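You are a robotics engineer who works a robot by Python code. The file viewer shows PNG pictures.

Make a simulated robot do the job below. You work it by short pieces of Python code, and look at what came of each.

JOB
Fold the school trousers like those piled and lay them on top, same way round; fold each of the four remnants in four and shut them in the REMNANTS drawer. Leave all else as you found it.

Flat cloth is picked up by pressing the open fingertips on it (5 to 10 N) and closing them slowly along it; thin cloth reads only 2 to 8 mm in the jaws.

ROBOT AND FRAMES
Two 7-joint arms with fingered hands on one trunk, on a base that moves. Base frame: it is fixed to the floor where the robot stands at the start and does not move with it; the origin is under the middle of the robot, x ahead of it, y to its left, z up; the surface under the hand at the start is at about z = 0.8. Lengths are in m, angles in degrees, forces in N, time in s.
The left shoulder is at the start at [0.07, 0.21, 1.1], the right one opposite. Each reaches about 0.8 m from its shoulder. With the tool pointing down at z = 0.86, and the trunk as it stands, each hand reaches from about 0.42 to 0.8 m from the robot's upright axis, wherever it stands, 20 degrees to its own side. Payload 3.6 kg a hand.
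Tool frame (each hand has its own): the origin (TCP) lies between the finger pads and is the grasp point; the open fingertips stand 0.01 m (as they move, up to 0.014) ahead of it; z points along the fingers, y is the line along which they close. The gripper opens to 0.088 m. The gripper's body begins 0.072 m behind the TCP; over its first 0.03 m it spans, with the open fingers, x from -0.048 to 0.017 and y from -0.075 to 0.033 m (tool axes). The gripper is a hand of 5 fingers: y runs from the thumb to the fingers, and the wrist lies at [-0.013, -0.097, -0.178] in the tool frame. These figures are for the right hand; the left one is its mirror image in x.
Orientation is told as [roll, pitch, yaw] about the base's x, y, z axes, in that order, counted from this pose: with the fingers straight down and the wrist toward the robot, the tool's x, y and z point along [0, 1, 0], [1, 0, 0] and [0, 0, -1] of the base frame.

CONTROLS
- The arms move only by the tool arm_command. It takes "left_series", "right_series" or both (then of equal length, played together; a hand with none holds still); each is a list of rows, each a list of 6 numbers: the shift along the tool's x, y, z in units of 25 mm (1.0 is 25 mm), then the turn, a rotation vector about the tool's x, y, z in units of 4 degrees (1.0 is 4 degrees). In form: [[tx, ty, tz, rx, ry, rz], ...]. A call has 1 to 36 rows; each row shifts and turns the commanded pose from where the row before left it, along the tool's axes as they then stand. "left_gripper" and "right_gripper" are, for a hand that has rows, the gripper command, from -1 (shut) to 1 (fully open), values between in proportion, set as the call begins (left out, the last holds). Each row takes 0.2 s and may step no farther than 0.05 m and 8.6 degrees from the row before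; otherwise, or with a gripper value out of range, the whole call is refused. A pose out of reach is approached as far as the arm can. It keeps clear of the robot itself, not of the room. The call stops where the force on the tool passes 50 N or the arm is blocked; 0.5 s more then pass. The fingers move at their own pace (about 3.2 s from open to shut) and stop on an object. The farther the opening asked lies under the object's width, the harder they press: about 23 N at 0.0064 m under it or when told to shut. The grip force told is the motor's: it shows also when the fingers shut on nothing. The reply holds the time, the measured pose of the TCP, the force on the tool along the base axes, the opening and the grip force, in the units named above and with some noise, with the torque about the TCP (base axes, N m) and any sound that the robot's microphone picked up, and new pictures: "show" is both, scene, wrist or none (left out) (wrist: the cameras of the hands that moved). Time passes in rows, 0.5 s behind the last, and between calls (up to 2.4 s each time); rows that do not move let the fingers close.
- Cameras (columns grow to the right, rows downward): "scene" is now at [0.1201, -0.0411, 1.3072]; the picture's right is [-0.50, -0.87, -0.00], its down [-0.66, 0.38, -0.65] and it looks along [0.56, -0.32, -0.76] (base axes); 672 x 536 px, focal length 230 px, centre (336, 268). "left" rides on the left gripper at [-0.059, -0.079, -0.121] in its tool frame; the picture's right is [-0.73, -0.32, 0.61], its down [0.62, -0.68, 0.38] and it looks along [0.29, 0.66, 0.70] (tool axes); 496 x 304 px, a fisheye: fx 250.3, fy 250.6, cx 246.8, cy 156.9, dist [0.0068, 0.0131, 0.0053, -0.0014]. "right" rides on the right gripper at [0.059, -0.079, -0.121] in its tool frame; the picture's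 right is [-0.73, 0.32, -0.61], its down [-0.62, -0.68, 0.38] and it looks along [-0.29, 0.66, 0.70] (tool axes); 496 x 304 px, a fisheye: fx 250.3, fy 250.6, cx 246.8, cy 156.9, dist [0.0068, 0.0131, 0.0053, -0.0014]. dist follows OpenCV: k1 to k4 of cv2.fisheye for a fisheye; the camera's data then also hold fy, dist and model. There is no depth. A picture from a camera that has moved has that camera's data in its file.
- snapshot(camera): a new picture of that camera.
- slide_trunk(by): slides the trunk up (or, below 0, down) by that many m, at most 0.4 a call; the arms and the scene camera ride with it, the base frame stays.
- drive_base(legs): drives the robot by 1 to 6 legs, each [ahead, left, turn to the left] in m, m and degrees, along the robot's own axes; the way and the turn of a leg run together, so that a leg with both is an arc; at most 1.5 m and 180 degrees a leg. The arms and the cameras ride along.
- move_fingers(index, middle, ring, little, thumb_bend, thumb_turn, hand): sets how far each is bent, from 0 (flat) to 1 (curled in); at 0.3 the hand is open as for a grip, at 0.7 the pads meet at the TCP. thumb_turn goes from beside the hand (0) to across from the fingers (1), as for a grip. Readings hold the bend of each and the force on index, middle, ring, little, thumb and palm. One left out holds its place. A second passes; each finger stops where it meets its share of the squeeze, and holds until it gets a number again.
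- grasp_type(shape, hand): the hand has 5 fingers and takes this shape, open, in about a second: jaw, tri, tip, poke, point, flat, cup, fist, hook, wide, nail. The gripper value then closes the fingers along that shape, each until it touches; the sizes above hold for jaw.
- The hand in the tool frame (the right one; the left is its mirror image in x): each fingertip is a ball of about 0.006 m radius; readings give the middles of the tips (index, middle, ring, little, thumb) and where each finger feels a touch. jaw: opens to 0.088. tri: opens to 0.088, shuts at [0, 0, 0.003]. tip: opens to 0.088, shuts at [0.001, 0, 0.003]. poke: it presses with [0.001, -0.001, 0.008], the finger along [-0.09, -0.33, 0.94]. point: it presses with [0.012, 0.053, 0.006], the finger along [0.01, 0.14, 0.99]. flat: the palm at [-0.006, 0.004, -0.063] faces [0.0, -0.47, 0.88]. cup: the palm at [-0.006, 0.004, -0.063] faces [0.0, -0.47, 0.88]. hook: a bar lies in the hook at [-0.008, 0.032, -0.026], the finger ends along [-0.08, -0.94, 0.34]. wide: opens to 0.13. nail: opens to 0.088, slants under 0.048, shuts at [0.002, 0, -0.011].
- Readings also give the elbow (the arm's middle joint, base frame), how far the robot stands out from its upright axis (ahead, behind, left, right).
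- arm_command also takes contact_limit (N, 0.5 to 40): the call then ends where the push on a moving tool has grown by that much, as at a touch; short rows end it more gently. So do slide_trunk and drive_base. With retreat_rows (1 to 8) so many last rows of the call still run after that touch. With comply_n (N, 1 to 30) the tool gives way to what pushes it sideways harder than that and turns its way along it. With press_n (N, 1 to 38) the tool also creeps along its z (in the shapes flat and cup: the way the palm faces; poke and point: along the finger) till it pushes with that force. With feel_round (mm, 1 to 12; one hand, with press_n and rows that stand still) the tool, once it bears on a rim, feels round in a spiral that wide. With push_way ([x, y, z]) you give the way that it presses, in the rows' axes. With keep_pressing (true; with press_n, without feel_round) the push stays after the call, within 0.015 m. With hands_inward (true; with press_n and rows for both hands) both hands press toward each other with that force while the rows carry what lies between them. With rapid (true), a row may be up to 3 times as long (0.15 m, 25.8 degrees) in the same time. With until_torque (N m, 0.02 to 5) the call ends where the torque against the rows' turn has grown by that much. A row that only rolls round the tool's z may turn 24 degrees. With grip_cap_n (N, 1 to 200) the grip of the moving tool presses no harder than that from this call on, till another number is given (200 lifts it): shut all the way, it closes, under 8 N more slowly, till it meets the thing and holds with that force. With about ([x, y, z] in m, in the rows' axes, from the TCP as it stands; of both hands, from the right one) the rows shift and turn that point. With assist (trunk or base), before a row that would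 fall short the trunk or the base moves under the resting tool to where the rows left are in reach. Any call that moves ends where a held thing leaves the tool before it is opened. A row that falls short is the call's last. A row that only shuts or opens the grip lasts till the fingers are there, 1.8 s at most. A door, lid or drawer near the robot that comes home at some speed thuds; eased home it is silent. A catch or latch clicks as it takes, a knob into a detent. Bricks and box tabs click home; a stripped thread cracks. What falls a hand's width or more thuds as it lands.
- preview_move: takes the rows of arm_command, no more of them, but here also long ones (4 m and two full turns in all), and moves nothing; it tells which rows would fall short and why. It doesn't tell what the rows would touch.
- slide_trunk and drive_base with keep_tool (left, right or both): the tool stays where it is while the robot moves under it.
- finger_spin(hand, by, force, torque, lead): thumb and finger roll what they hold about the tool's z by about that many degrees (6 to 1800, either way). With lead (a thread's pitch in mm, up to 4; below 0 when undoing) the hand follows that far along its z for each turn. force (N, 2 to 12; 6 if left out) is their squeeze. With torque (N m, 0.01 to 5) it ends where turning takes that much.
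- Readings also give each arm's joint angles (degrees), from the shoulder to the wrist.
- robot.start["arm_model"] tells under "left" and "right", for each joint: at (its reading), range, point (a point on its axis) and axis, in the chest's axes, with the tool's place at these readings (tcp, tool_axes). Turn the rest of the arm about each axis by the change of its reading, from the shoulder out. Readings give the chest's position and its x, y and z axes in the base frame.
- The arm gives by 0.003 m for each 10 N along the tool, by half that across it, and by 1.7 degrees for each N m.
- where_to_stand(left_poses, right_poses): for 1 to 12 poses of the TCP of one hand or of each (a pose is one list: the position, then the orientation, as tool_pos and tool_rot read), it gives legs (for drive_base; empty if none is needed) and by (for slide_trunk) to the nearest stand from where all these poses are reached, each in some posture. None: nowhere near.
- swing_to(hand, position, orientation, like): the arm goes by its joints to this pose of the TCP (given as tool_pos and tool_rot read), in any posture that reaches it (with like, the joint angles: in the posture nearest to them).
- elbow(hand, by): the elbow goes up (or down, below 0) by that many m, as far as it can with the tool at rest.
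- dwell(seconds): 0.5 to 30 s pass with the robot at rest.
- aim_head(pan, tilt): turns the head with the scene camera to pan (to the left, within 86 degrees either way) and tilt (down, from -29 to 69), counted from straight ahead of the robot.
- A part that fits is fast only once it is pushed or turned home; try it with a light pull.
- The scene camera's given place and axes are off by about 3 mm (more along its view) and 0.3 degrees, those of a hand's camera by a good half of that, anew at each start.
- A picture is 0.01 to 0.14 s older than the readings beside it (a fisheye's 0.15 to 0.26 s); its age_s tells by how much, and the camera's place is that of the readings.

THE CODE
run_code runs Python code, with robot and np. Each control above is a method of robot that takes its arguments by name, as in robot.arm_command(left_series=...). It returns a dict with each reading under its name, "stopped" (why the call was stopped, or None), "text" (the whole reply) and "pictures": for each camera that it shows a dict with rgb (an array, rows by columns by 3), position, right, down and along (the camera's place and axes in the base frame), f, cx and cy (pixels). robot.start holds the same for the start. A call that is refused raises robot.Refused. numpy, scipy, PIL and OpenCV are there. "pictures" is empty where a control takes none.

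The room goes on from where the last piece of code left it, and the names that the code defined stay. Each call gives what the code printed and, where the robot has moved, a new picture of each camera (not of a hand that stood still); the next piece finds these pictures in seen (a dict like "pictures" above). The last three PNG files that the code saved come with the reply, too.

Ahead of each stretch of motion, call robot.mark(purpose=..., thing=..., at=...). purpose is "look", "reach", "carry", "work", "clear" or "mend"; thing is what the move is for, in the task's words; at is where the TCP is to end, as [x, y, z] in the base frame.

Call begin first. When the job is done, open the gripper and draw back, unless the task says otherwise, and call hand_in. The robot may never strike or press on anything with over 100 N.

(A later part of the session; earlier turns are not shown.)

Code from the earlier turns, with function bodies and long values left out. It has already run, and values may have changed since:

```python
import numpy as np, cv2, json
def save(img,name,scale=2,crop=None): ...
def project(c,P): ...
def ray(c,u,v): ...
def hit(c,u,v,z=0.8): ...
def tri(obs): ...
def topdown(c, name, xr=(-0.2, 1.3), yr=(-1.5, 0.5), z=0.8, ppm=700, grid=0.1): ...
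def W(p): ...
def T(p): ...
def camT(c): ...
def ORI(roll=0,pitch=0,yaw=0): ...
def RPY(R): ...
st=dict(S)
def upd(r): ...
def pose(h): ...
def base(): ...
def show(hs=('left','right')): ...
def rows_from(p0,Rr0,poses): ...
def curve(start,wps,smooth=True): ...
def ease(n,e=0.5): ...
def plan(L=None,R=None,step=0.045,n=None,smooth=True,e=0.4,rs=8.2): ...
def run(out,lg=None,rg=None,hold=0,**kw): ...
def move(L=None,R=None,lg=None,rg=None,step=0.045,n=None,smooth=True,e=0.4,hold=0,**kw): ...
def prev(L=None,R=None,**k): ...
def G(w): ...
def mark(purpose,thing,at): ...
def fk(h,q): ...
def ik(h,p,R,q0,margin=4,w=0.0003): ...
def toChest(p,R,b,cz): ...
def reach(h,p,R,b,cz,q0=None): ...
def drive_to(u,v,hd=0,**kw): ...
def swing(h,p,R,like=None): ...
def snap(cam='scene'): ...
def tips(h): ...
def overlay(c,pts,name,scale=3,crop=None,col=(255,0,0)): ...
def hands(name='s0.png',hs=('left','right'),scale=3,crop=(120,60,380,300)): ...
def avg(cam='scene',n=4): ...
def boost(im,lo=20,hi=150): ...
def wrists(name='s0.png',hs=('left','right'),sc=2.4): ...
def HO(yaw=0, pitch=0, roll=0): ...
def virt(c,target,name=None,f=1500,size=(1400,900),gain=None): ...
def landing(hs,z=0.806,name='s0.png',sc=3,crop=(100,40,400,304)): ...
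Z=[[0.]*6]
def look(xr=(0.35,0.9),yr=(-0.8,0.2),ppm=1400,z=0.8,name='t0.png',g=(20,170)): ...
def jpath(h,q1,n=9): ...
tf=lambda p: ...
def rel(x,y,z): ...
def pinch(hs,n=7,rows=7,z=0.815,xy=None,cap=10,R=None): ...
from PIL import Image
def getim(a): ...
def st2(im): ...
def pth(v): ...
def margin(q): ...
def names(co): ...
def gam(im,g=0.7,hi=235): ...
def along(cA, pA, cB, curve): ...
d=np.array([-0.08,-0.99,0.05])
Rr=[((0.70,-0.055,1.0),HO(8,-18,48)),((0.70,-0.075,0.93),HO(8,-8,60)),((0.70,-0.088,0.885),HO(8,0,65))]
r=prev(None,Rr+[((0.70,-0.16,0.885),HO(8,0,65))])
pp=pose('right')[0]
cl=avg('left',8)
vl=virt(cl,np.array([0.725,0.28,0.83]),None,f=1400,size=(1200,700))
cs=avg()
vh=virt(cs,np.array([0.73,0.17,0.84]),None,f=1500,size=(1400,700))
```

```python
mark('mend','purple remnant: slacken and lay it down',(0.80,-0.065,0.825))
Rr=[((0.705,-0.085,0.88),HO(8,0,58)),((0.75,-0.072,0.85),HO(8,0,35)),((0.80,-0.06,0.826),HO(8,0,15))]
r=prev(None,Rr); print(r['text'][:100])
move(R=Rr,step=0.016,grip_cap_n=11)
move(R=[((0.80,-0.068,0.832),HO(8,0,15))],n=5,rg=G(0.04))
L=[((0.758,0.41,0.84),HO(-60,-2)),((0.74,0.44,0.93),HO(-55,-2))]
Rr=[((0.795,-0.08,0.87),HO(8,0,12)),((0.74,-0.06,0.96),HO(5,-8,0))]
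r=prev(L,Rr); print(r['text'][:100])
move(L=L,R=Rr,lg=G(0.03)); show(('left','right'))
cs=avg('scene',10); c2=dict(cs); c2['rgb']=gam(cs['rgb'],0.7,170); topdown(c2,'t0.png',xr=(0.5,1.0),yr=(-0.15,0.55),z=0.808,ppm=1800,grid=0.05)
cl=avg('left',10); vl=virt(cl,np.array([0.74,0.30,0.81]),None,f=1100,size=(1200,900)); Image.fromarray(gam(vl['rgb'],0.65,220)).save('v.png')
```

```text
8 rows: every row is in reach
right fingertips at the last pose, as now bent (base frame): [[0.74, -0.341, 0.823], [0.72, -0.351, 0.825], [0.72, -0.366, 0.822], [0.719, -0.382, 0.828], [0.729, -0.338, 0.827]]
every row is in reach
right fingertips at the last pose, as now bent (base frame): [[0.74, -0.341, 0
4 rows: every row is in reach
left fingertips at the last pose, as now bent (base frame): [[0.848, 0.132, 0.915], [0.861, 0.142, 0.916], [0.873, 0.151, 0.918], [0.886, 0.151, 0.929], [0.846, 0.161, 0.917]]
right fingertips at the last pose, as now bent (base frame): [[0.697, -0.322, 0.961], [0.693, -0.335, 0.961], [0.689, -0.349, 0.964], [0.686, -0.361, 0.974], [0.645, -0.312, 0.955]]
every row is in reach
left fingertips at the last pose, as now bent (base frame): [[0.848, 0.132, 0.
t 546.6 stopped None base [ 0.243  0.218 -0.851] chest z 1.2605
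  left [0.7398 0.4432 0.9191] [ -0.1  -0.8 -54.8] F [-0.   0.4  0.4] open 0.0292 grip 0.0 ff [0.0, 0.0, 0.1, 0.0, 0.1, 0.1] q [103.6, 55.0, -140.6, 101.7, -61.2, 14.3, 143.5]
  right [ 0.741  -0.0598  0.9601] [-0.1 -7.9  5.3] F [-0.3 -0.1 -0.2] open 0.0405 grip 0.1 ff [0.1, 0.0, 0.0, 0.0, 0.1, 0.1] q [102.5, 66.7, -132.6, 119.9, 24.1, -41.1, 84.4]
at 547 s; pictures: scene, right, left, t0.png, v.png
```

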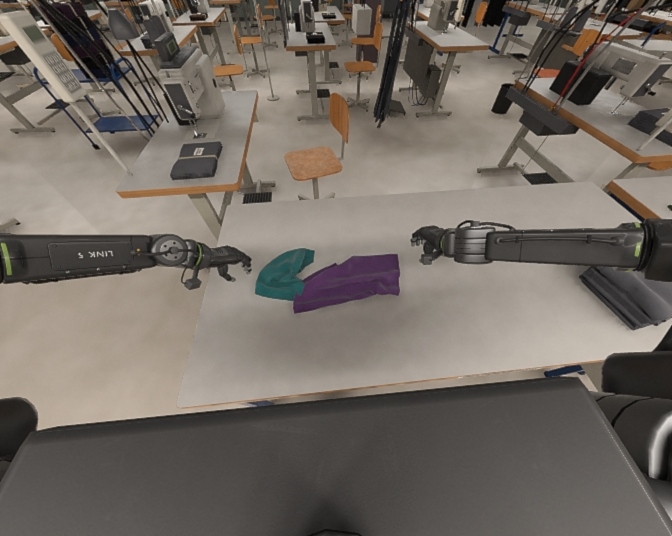

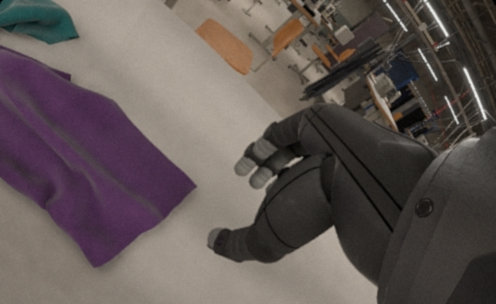

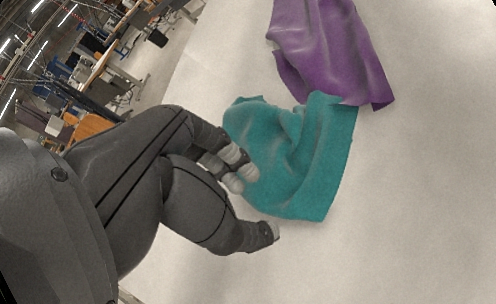

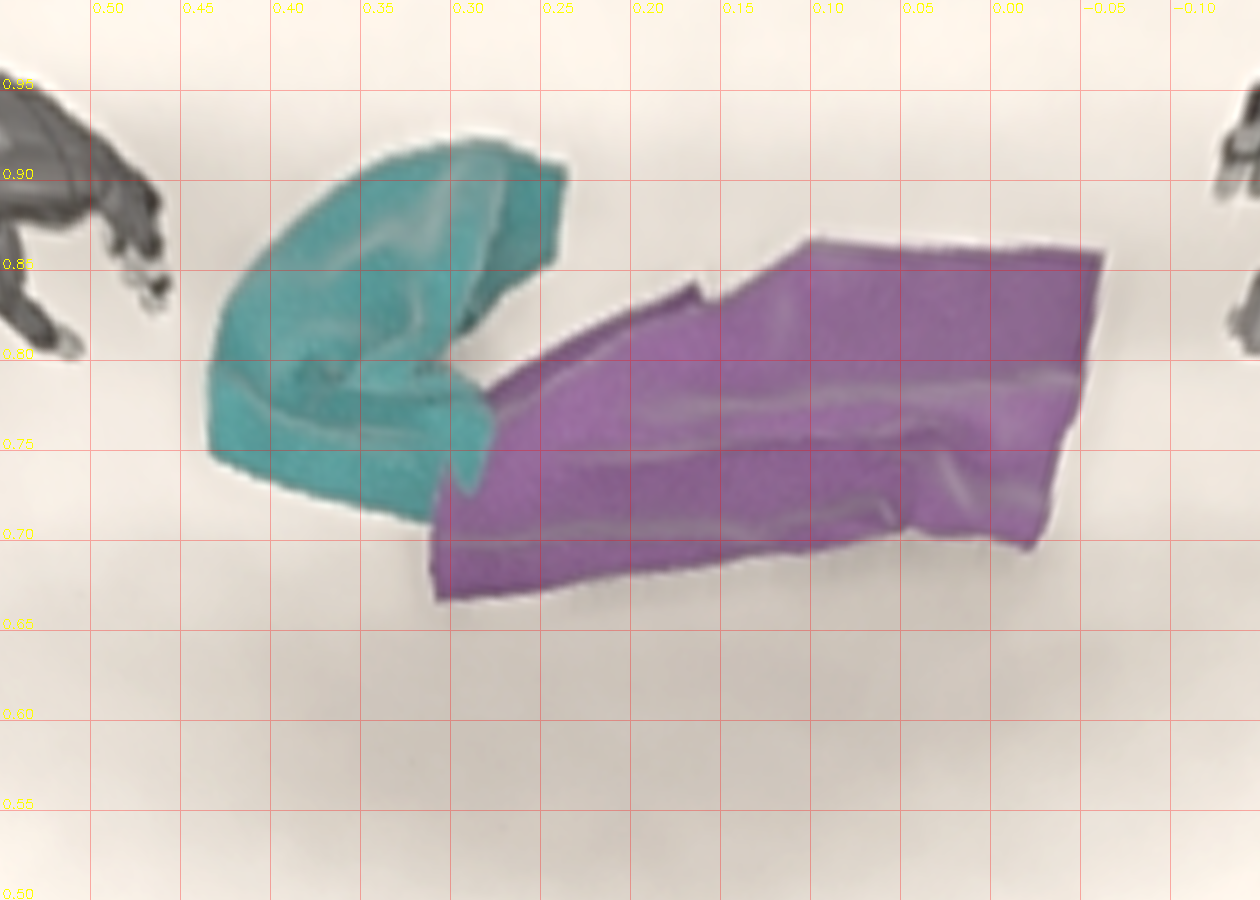

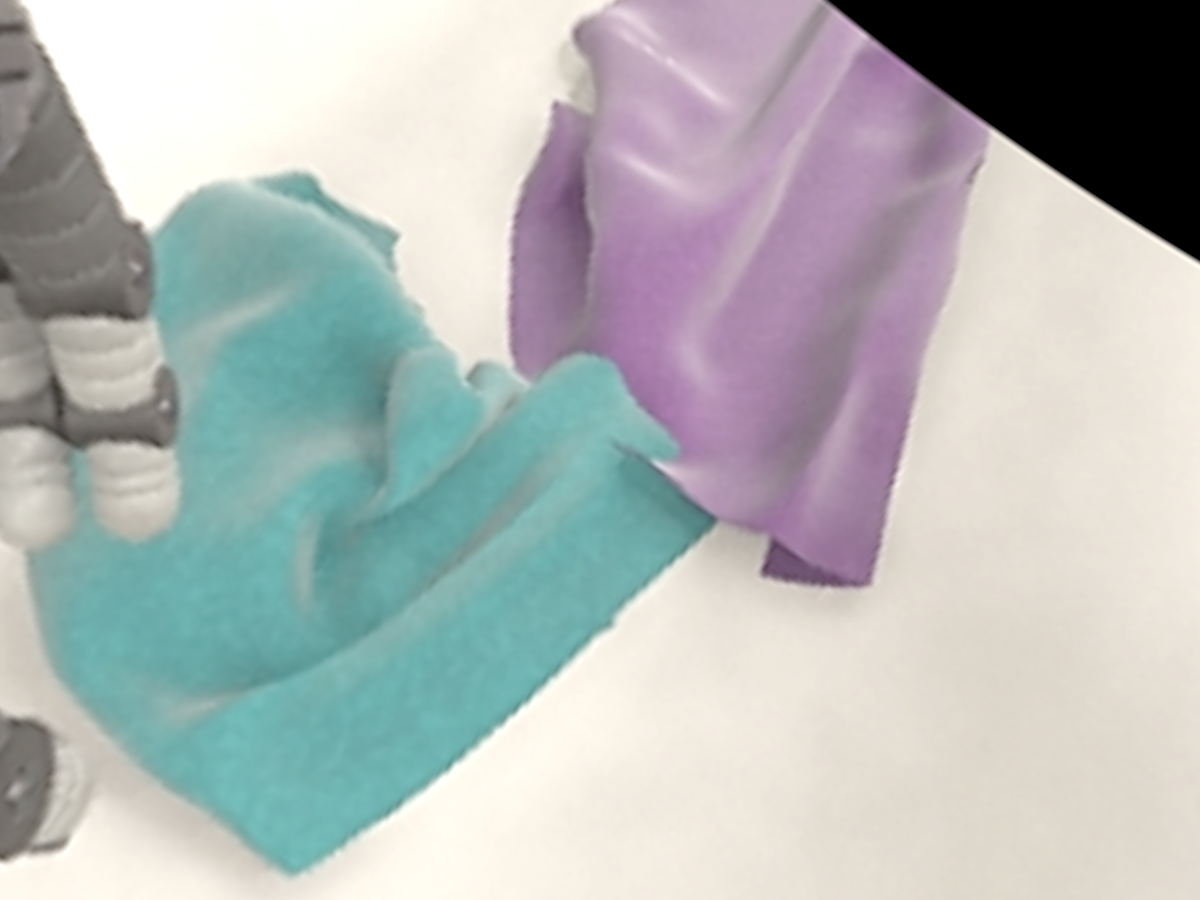

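```python
ql,e,el=reach('left',(0.82,0.325,0.89),HO(-50,-2),base(),1.26,np.array([45,35,-55,70,70,-55,-20.])); print(ql,e); jpath('left',ql)
print(reach('left',(0.835,0.31,0.81),HO(-50,-2),base(),1.26,ql))
qr,e,el=reach('right',(0.69,0.24,0.90),HO(8,-3),base(),1.26,np.array([25,20,-55,100,0,-65,55.])); print(qr,e); jpath('right',qr)
for p in ((0.683,0.275,0.81),(0.63,0.275,0.825)): print(reach('right',p,HO(8,-3),base(),1.26,qr))
```

```text
[ 45.  33. -56.  82.  63. -52. -15.] 0.0
  tcp [0.737 0.443 0.921] rpy [  0.  -1. -55.] wrist [0.69 0.53 1.1 ] elbow [0.51 0.67 1.28]
  tcp [0.782 0.387 0.946] rpy [  5. -14. -58.] wrist [0.71 0.5  1.1 ] elbow [0.52 0.65 1.26]
  tcp [0.825 0.348 0.971] rpy [ 12. -23. -58.] wrist [0.72 0.47 1.1 ] elbow [0.53 0.64 1.24]
  tcp [0.862 0.329 0.988] rpy [ 18. -28. -55.] wrist [0.73 0.44 1.09] elbow [0.54 0.63 1.22]
  tcp [0.887 0.327 0.99 ] rpy [ 20. -29. -49.] wrist [0.74 0.42 1.09] elbow [0.55 0.62 1.19]
  tcp [0.895 0.332 0.973] rpy [ 20. -24. -43.] wrist [0.75 0.41 1.09] elbow [0.55 0.61 1.16]
  tcp [0.885 0.337 0.944] rpy [ 16. -15. -40.] wrist [0.75 0.4  1.09] elbow [0.54 0.59 1.14]
  tcp [0.856 0.333 0.911] rpy [ 10.  -6. -42.] wrist [0.76 0.4  1.08] elbow [0.53 0.58 1.11]
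  tcp [0.815 0.321 0.888] rpy [ -0.  -2. -50.] wrist [0.76 0.41 1.06] elbow [0.52 0.57 1.08]
(array([ 43.,  24., -57.,  63.,  66., -43., -27.]), np.float64(0.0), array([0.28, 0.31, 1.06]))
[  72.   18. -108.  109.   24.  -77.   98.] 0.0
  tcp [ 0.737 -0.059  0.963] rpy [-0. -8.  5.] wrist [ 0.62 -0.08  1.13] elbow [ 0.45 -0.27  1.27]
  tcp [ 0.745 -0.034  0.954] rpy [-3. -7.  6.] wrist [ 0.63 -0.05  1.12] elbow [ 0.47 -0.25  1.27]
  tcp [ 0.75  -0.005  0.944] rpy [-4. -6.  7.] wrist [ 0.63 -0.02  1.11] elbow [ 0.5  -0.23  1.26]
  tcp [0.752 0.03  0.934] rpy [-5. -6.  8.] wrist [0.64 0.02 1.1 ] elbow [ 0.53 -0.21  1.25]
  tcp [0.749 0.068 0.923] rpy [-5. -6.  9.] wrist [0.64 0.06 1.09] elbow [ 0.55 -0.18  1.24]
  tcp [0.741 0.109 0.914] rpy [-5. -5.  9.] wrist [0.63 0.09 1.08] elbow [ 0.56 -0.16  1.22]
  tcp [0.728 0.153 0.906] rpy [-4. -5.  9.] wrist [0.62 0.13 1.08] elbow [ 0.58 -0.13  1.2 ]
  tcp [0.711 0.197 0.901] rpy [-3. -4.  9.] wrist [0.6  0.17 1.07] elbow [ 0.59 -0.1   1.18]
  tcp [0.689 0.241 0.898] rpy [-1. -3.  9.] wrist [0.59 0.21 1.07] elbow [ 0.59 -0.06  1.16]
(array([  62.,    9., -112.,   92.,   16.,  -71.,  102.]), np.float64(0.0), array([ 0.33, -0.23,  1.11]))
(array([  71.,    5., -123.,  103.,   20.,  -77.,  117.]), np.float64(0.0), array([ 0.35, -0.21,  1.14]))
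at 547 s; pictures: none, as the robot has not moved
```

```python
for b,cz in (((0.243,0.218,-0.85),1.26),((0.19,0.28,0),1.22),((0.19,0.30,0),1.26),((0.21,0.32,0),1.26)):
    print(b,cz)
    for yw in (-30,-50):
        print('  L',yw,reach('left',(0.825,0.315,0.81),HO(yw,-2),b,cz,np.array([45,35,-55,70,70,-55,-20.]))[:2])
    for yw in (10,35):
        print('  R',yw,[reach('right',p,HO(yw,-3),b,cz,np.array([25,20,-55,100,20,-65,35.]))[:2] for p in ((0.683,0.275,0.81),(0.63,0.275,0.825))])
```

```text
(0.243, 0.218, -0.85) 1.26
  L -30 (array([ 41.,  27., -62.,  74.,  39., -42.,  15.]), np.float64(0.0))
  L -50 (array([ 42.,  26., -58.,  66.,  65., -43., -25.]), np.float64(0.0))
  R 10 [(array([ 20.,   7., -61.,  93., -10., -71.,  54.]), np.float64(0.0)), (array([ 12.,   8., -60., 103., -17., -77.,  52.]), np.float64(0.0))]
  R 35 [(array([ 25.,  14., -63.,  94.,  10., -58.,  31.]), np.float64(0.0)), (array([ 20.,  17., -65., 106.,   4., -64.,  35.]), np.float64(0.0))]
(0.19, 0.28, 0) 1.22
  L -30 (array([ 54.,  14., -68.,  58.,  45., -42.,  15.]), np.float64(0.0))
  L -50 (array([ 54.,  12., -61.,  48.,  68., -44., -28.]), np.float64(0.0))
  R 10 [(array([ 25.,  15., -54.,  98.,   1., -72.,  47.]), np.float64(0.0)), (array([  7.,   7., -40., 110., -11., -77.,  32.]), np.float64(0.0))]
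  R 35 [(array([ 31.,  23., -57.,  97.,  23., -58.,  24.]), np.float64(0.0)), (array([ 26.,  26., -58., 110.,  18., -64.,  29.]), np.float64(0.0))]
(0.19, 0.3, 0) 1.26
  L -30 (array([ 52.,   7., -69.,  46.,  45., -36.,  11.]), np.float64(0.0))
  L -50 (array([ 55.,   3., -64.,  32.,  76., -38., -38.]), np.float64(0.0))
  R 10 [(array([ 22.,  17., -53.,  93.,  -0., -64.,  47.]), np.float64(0.0)), (array([ 16.,  20., -55., 106.,  -4., -71.,  50.]), np.float64(0.0))]
  R 35 [(array([ 29.,  25., -58.,  92.,  23., -50.,  22.]), np.float64(0.0)), (array([ 23.,  29., -58., 105.,  17., -56.,  28.]), np.float64(0.0))]
(0.21, 0.32, 0) 1.26
  L -30 (array([ 53.,   9., -76.,  53.,  41., -37.,  23.]), np.float64(0.0))
  L -50 (array([ 52.,   6., -67.,  43.,  67., -37., -25.]), np.float64(0.0))
  R 10 [(array([ 19.,  21., -52.,  99.,  -0., -65.,  48.]), np.float64(0.0)), (array([ 13.,  25., -54., 111.,  -5., -71.,  50.]), np.float64(0.0))]
  R 35 [(array([ 23.,  27., -53.,  98.,  22., -52.,  19.]), np.float64(0.0)), (array([ 20.,  33., -57., 110.,  16., -56.,  29.]), np.float64(0.0))]
at 547 s; pictures: none, as the robot has not moved
```

```python
ql,e,el=reach('left',(0.81,0.34,0.89),HO(-68,-2),base(),1.26,np.array([45,35,-55,70,80,-55,-40.])); print(ql,e)
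qr,e,el=reach('right',(0.69,0.20,0.90),HO(30,-3),base(),1.26,np.array([25,16,-62,95,10,-58,31.])); print(qr,e)
mark('mend','teal remnant: hold it down',(0.82,0.325,0.812))
swing('left',np.array([0.81,0.34,0.89]),HO(-68,-2),like=[float(x) for x in ql])
mark('mend','purple remnant: near corner, to slide it out of the snag',(0.683,0.27,0.812))
swing('right',np.array([0.69,0.20,0.90]),HO(30,-3),like=[float(x) for x in qr])
L=[((0.822,0.325,0.85),HO(-68,-2))]; Rr=[((0.683,0.268,0.845),HO(25,-3))]
r=prev(L+[((0.822,0.325,0.81),HO(-68,-2))],Rr+[((0.683,0.268,0.81),HO(25,-3))]); print(r['text'][:200])
move(L=L,R=Rr,step=0.02,lg=G(0.022),rg=G(0.04)); show(('left','right'))
landing(('left','right'),0.803,'s0.png')
```

```text
[ 47.  34. -55.  75.  81. -58. -44.] 0.0
[ 27.  26. -55. 114.  18. -71.  32.] 0.0
4 rows: every row is in reach
left fingertips at the last pose, as now bent (base frame): [[0.879, -0.01, 0.807], [0.893, -0.009, 0.808], [0.907, -0.01, 0.81], [0.92, -0.01, 0.821], [0.883, 0.033, 0.807]]
right fingertips at the last pose, as now bent (base frame): [[0.759, 0.014, 0.809], [0.76, 0.0, 0.809], [0.761, -0.014, 0.812], [0.763, -0.027, 0.822], [0.706, 0.005, 0.807]]
every row is in reach
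left fingertips at the last pose, as now bent (base frame): [[0.879, -0.01, 0.807], [0.893, -0.009, 0.808], [0.907, -0.01, 0.81], [0.92, -0.01, 0.821], [0.883, 0.033, 0.807]]
rig
t 554.7 stopped None base [ 0.243  0.217 -0.851] chest z 1.2614
  left [0.8215 0.3248 0.8503] [  0.   -2.1 -68.2] F [-0.3  0.4  0.5] open 0.0209 grip 0.1 ff [0.0, 0.0, 0.0, 0.0, 0.1, 0.0] q [46.5, 28.2, -56.3, 66.5, 80.9, -54.1, -49.4]
  right [0.6825 0.2673 0.8453] [-0.3 -3.1 25. ] F [-0.7  0.1  0.3] open 0.0405 grip 0.1 ff [0.0, 0.2, 0.1, 0.0, 0.0, 0.0] q [23.8, 13.5, -61.1, 101.8, 2.3, -69.4, 40.2]
at 555 s; pictures: scene, right, left, s0.png
```

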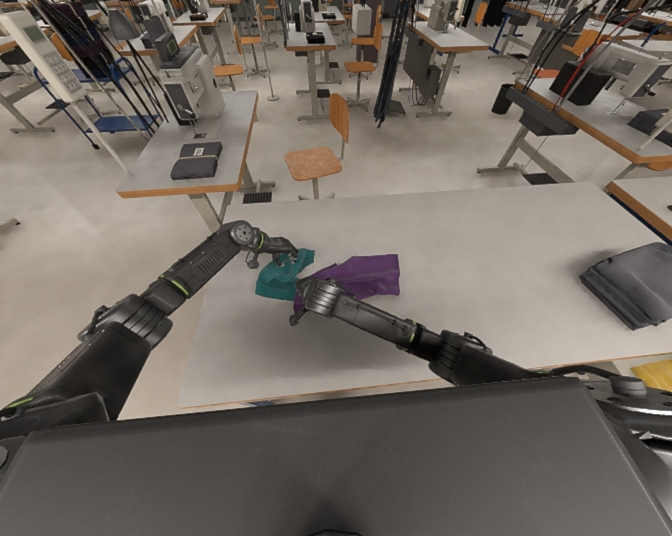

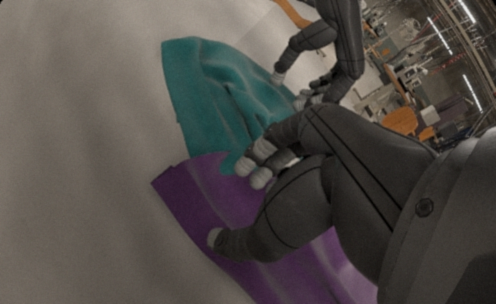

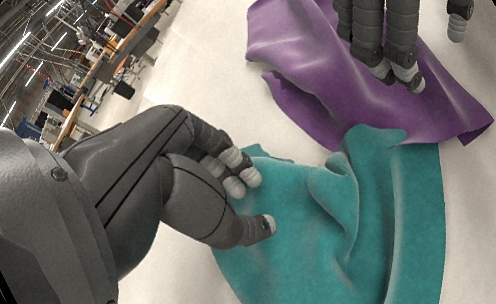

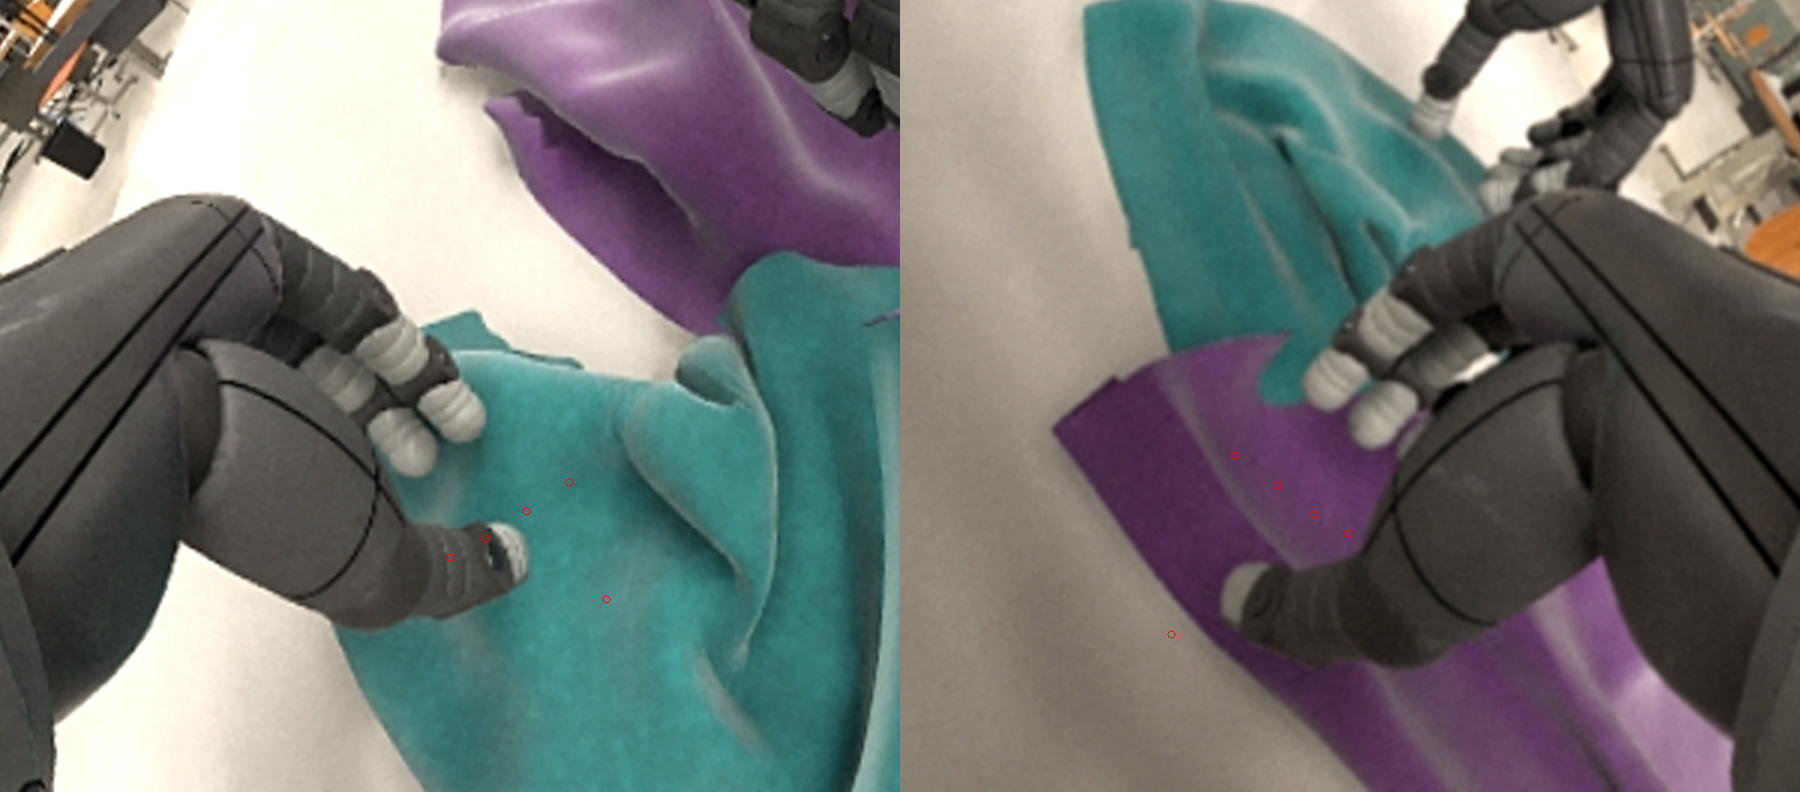

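```python
move(R=[((0.675,0.281,0.828),HO(12,-3))],n=4,rg=G(0.026))
pinch(('right',),n=8,rows=6,z=0.816,xy={'right':(0.6745,0.282)},cap=13)
move(L=[((0.819,0.327,0.817),HO(-68,-1.5))],R=[((0.668,0.282,0.826),HO(14,-3))],step=0.012)
upd(robot.arm_command(left_series=Z*12,press_n=26,keep_pressing=True)); show(('left','right')); print(st['right_fingertips'])
wrists('w.png')
```

```text
shut right [0.6749 0.283  0.8115] [-1.2, 1.3, 8.0] 0.0 12.9 [[0.0029, 0.0033, 0.0029], [-0.0084, -0.0035, 0.0024]] [-0.0013, -0.0024, 0.0025]
t 565.5 stopped None base [ 0.243  0.218 -0.851] chest z 1.2616
  left [0.8202 0.3265 0.8121] [  0.2  -1.4 -67.7] F [-1.7  2.1 26.6] open 0.0221 grip 1.4 ff [0.0, 0.0, 0.1, 0.0, 0.0, 0.1] q [44.9, 24.1, -55.8, 57.6, 81.4, -51.5, -55.8]
  right [0.6664 0.2805 0.8237] [ 0.  -2.9 13.6] F [-0.8  0.7 -0.2] open 0.0 grip 3.2 ff [0.0, 0.0, 0.0, 0.1, 0.0, 0.0] q [18.7, 7.5, -60.9, 97.1, -9.8, -72.9, 50.4]
[[0.0056, 0.0044, 0.0047], [-0.0104, 0.0009, 0.0034], [-0.023, 0.0021, -0.0001], [-0.0359, 0.0044, -0.0103], [-0.0002, -0.0016, 0.0013]]
at 565 s; pictures: scene, right, left, w.png
```

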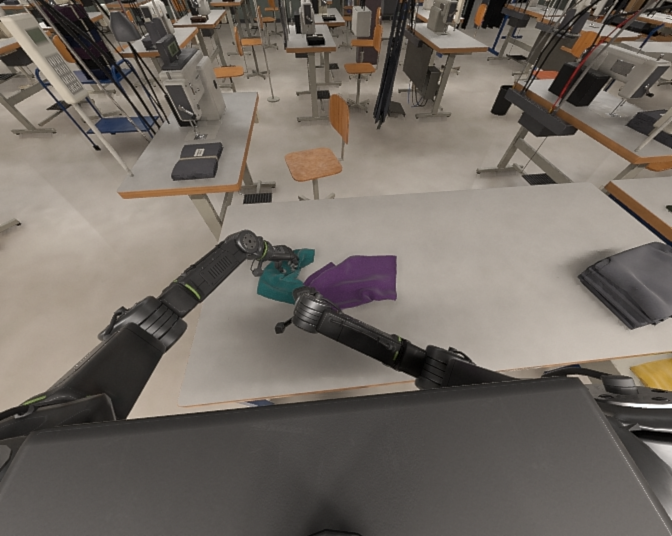

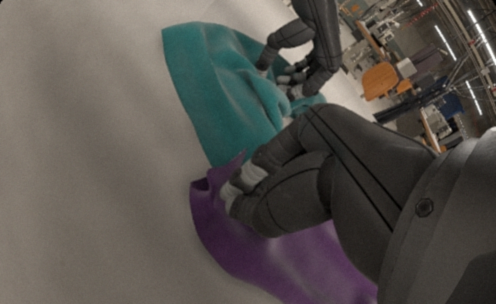

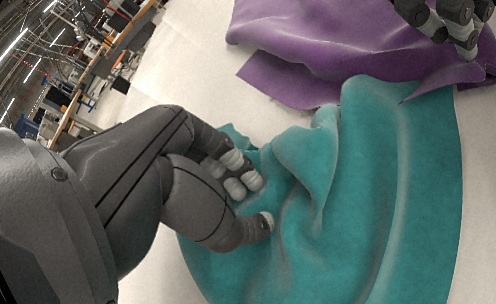

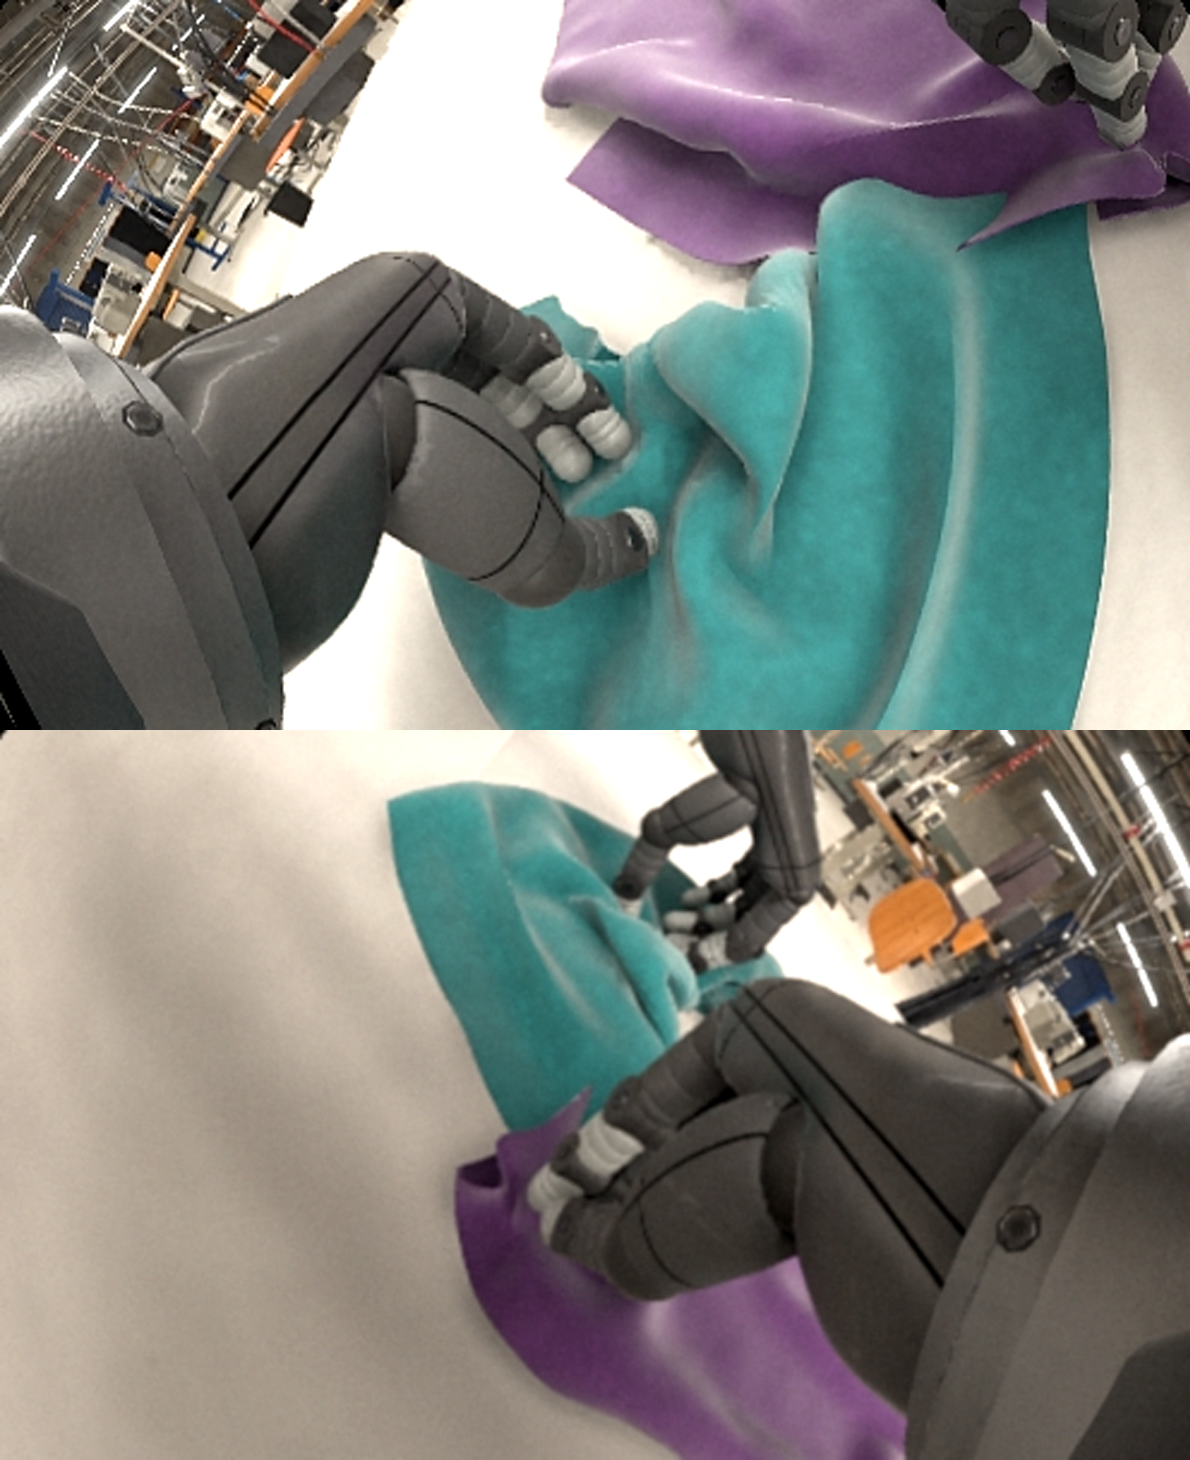

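```python
show(('left','right'))
```

```text
t 565.5 stopped None base [ 0.243  0.218 -0.851] chest z 1.2616
  left [0.8202 0.3265 0.8121] [  0.2  -1.4 -67.7] F [-1.7  2.1 26.6] open 0.0221 grip 1.4 ff [0.0, 0.0, 0.1, 0.0, 0.0, 0.1] q [44.9, 24.1, -55.8, 57.6, 81.4, -51.5, -55.8]
  right [0.6664 0.2805 0.8237] [ 0.  -2.9 13.6] F [-0.8  0.7 -0.2] open 0.0 grip 3.2 ff [0.0, 0.0, 0.0, 0.1, 0.0, 0.0] q [18.7, 7.5, -60.9, 97.1, -9.8, -72.9, 50.4]
at 565 s; pictures: none, as the robot has not moved
```

```python
cs=look((0.45,1.05),(-0.25,0.6),ppm=1500,name='t0.png')
wrists('s0.png')
Image.fromarray(cv2.resize(cs['rgb'],None,fx=2,fy=2,interpolation=cv2.INTER_CUBIC)).save('s1.png')
```

```text
at 565 s; pictures: t0.png, s0.png, s1.png
```

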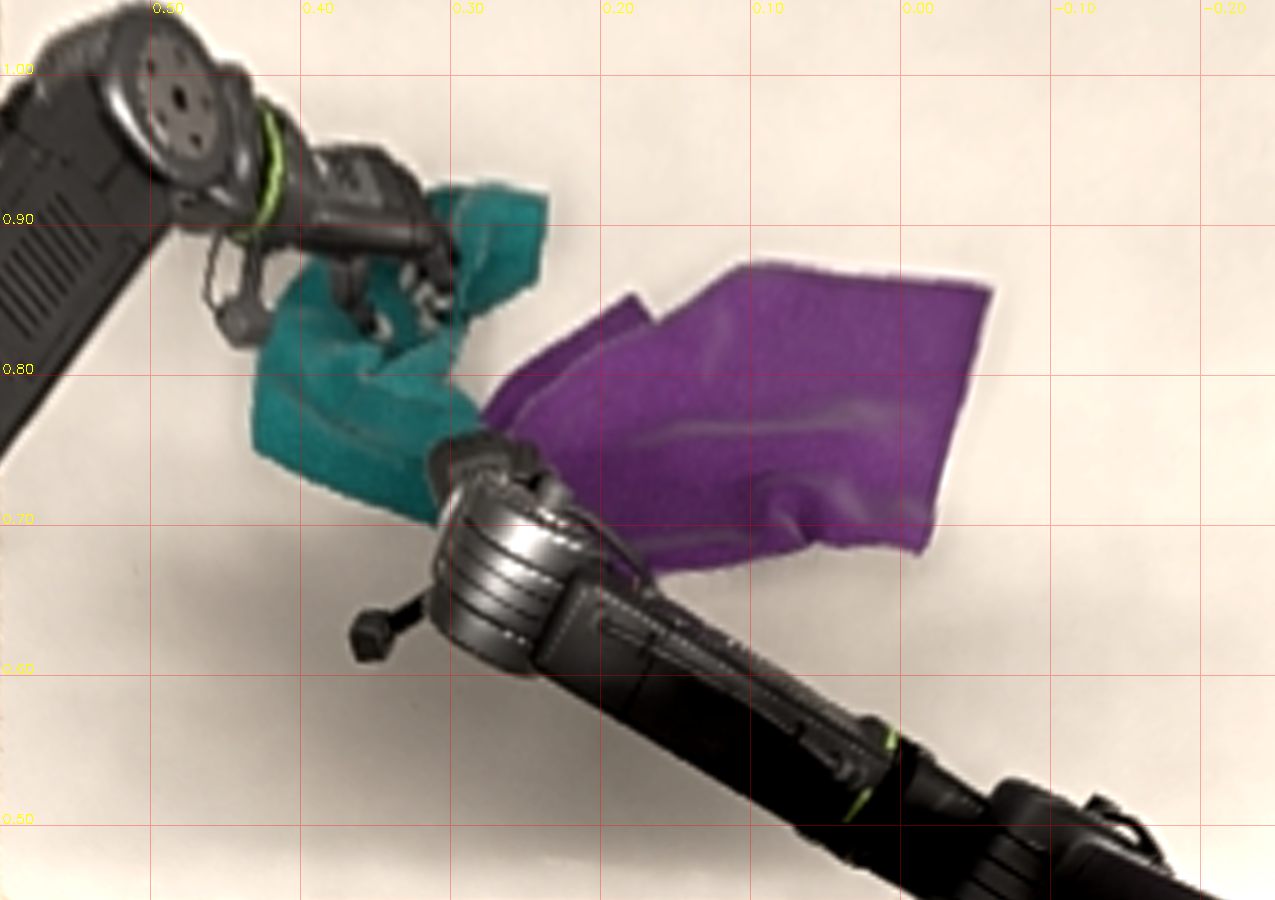

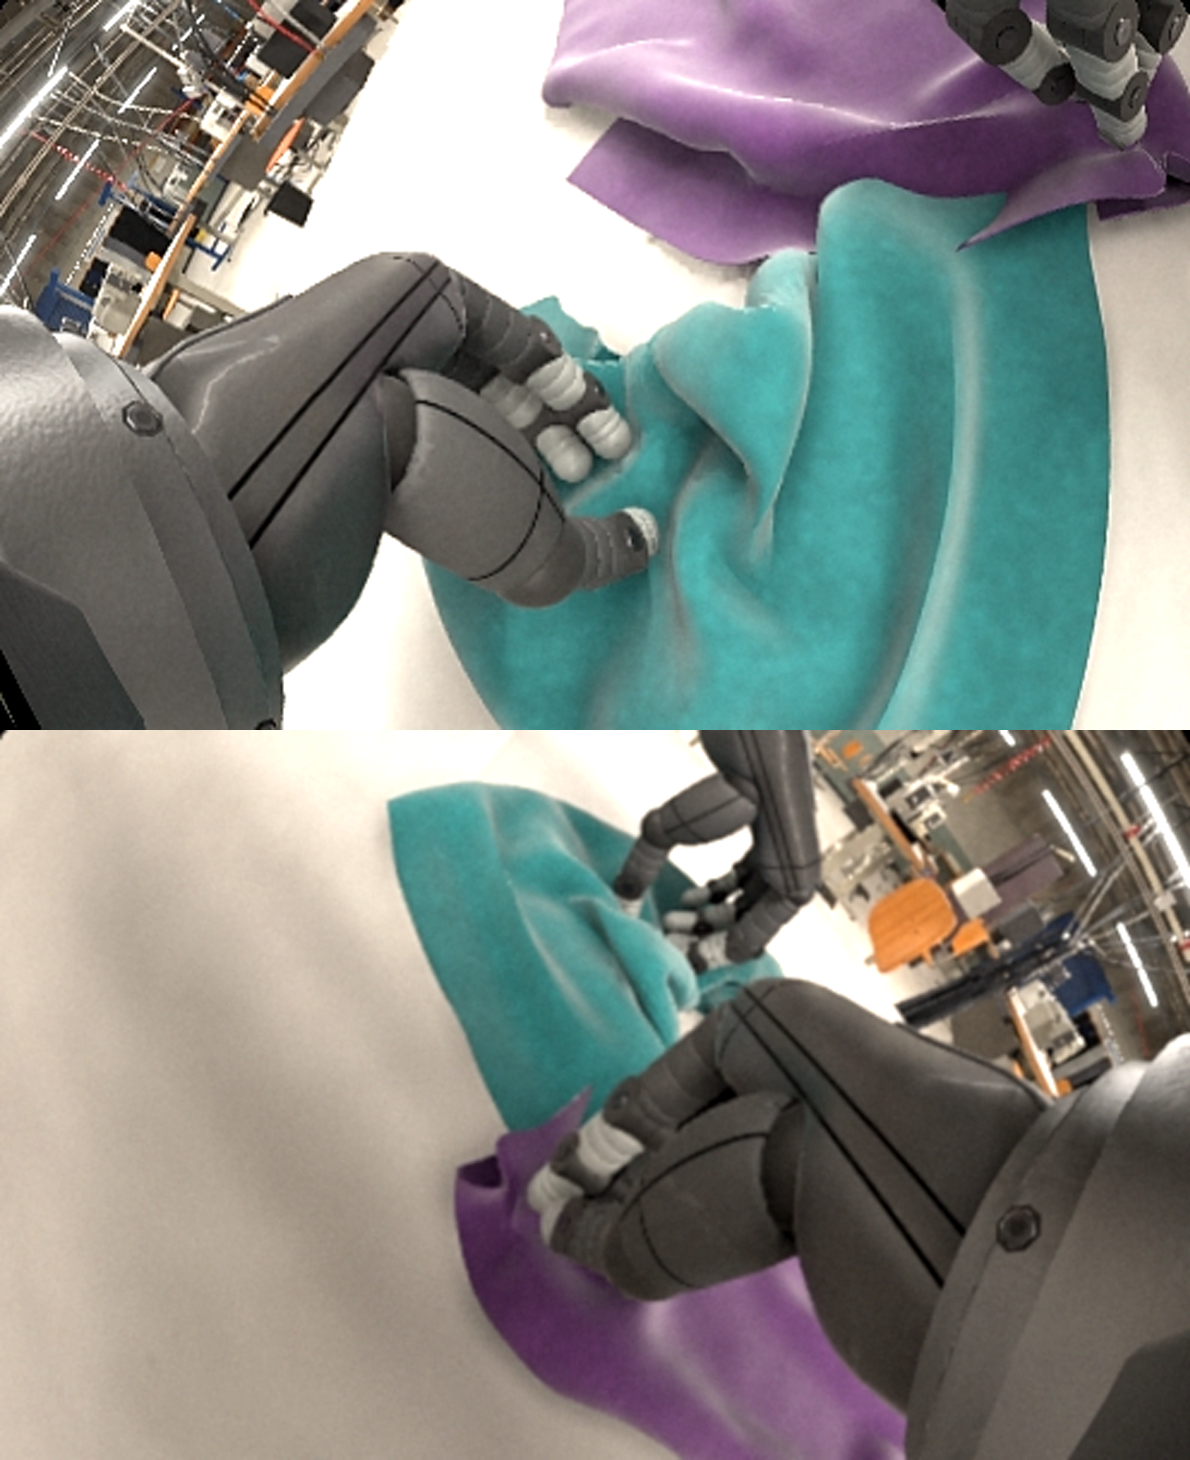

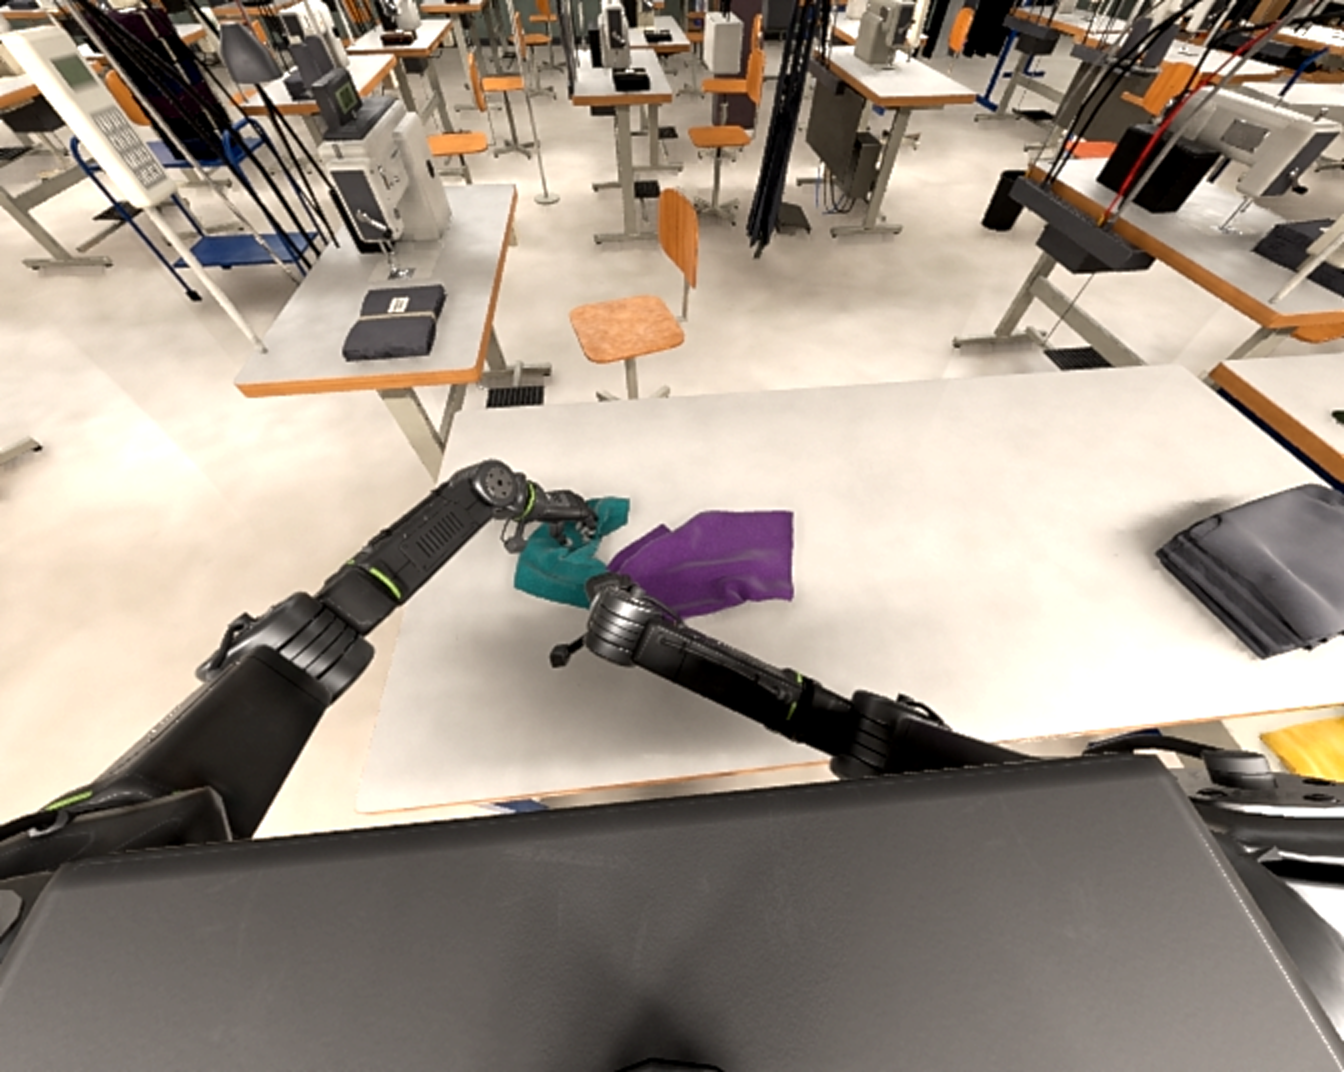

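```python
cl=avg('left',6); cr=avg('right',6)
vl=virt(cl,(0.71,0.28,0.81),'s0.png',f=1700,size=(1400,900),gain=(5,220))
vr=virt(cr,(0.68,0.28,0.81),'s1.png',f=1400,size=(1400,900),gain=(5,150))
print(cl['position'],cr['position'])
print(tips('right'))
```

```text
[0.73412794 0.37942887 0.9314    ] [0.57056924 0.31831486 0.9404    ]
[[0.66956627 0.2870789  0.81922863]
 [0.6698812  0.27069038 0.82034989]
 [0.67384706 0.25868724 0.82390612]
 [0.67862188 0.24657184 0.83420942]
 [0.66494469 0.27998805 0.82232072]]
at 565 s; pictures: s0.png, s1.png
```

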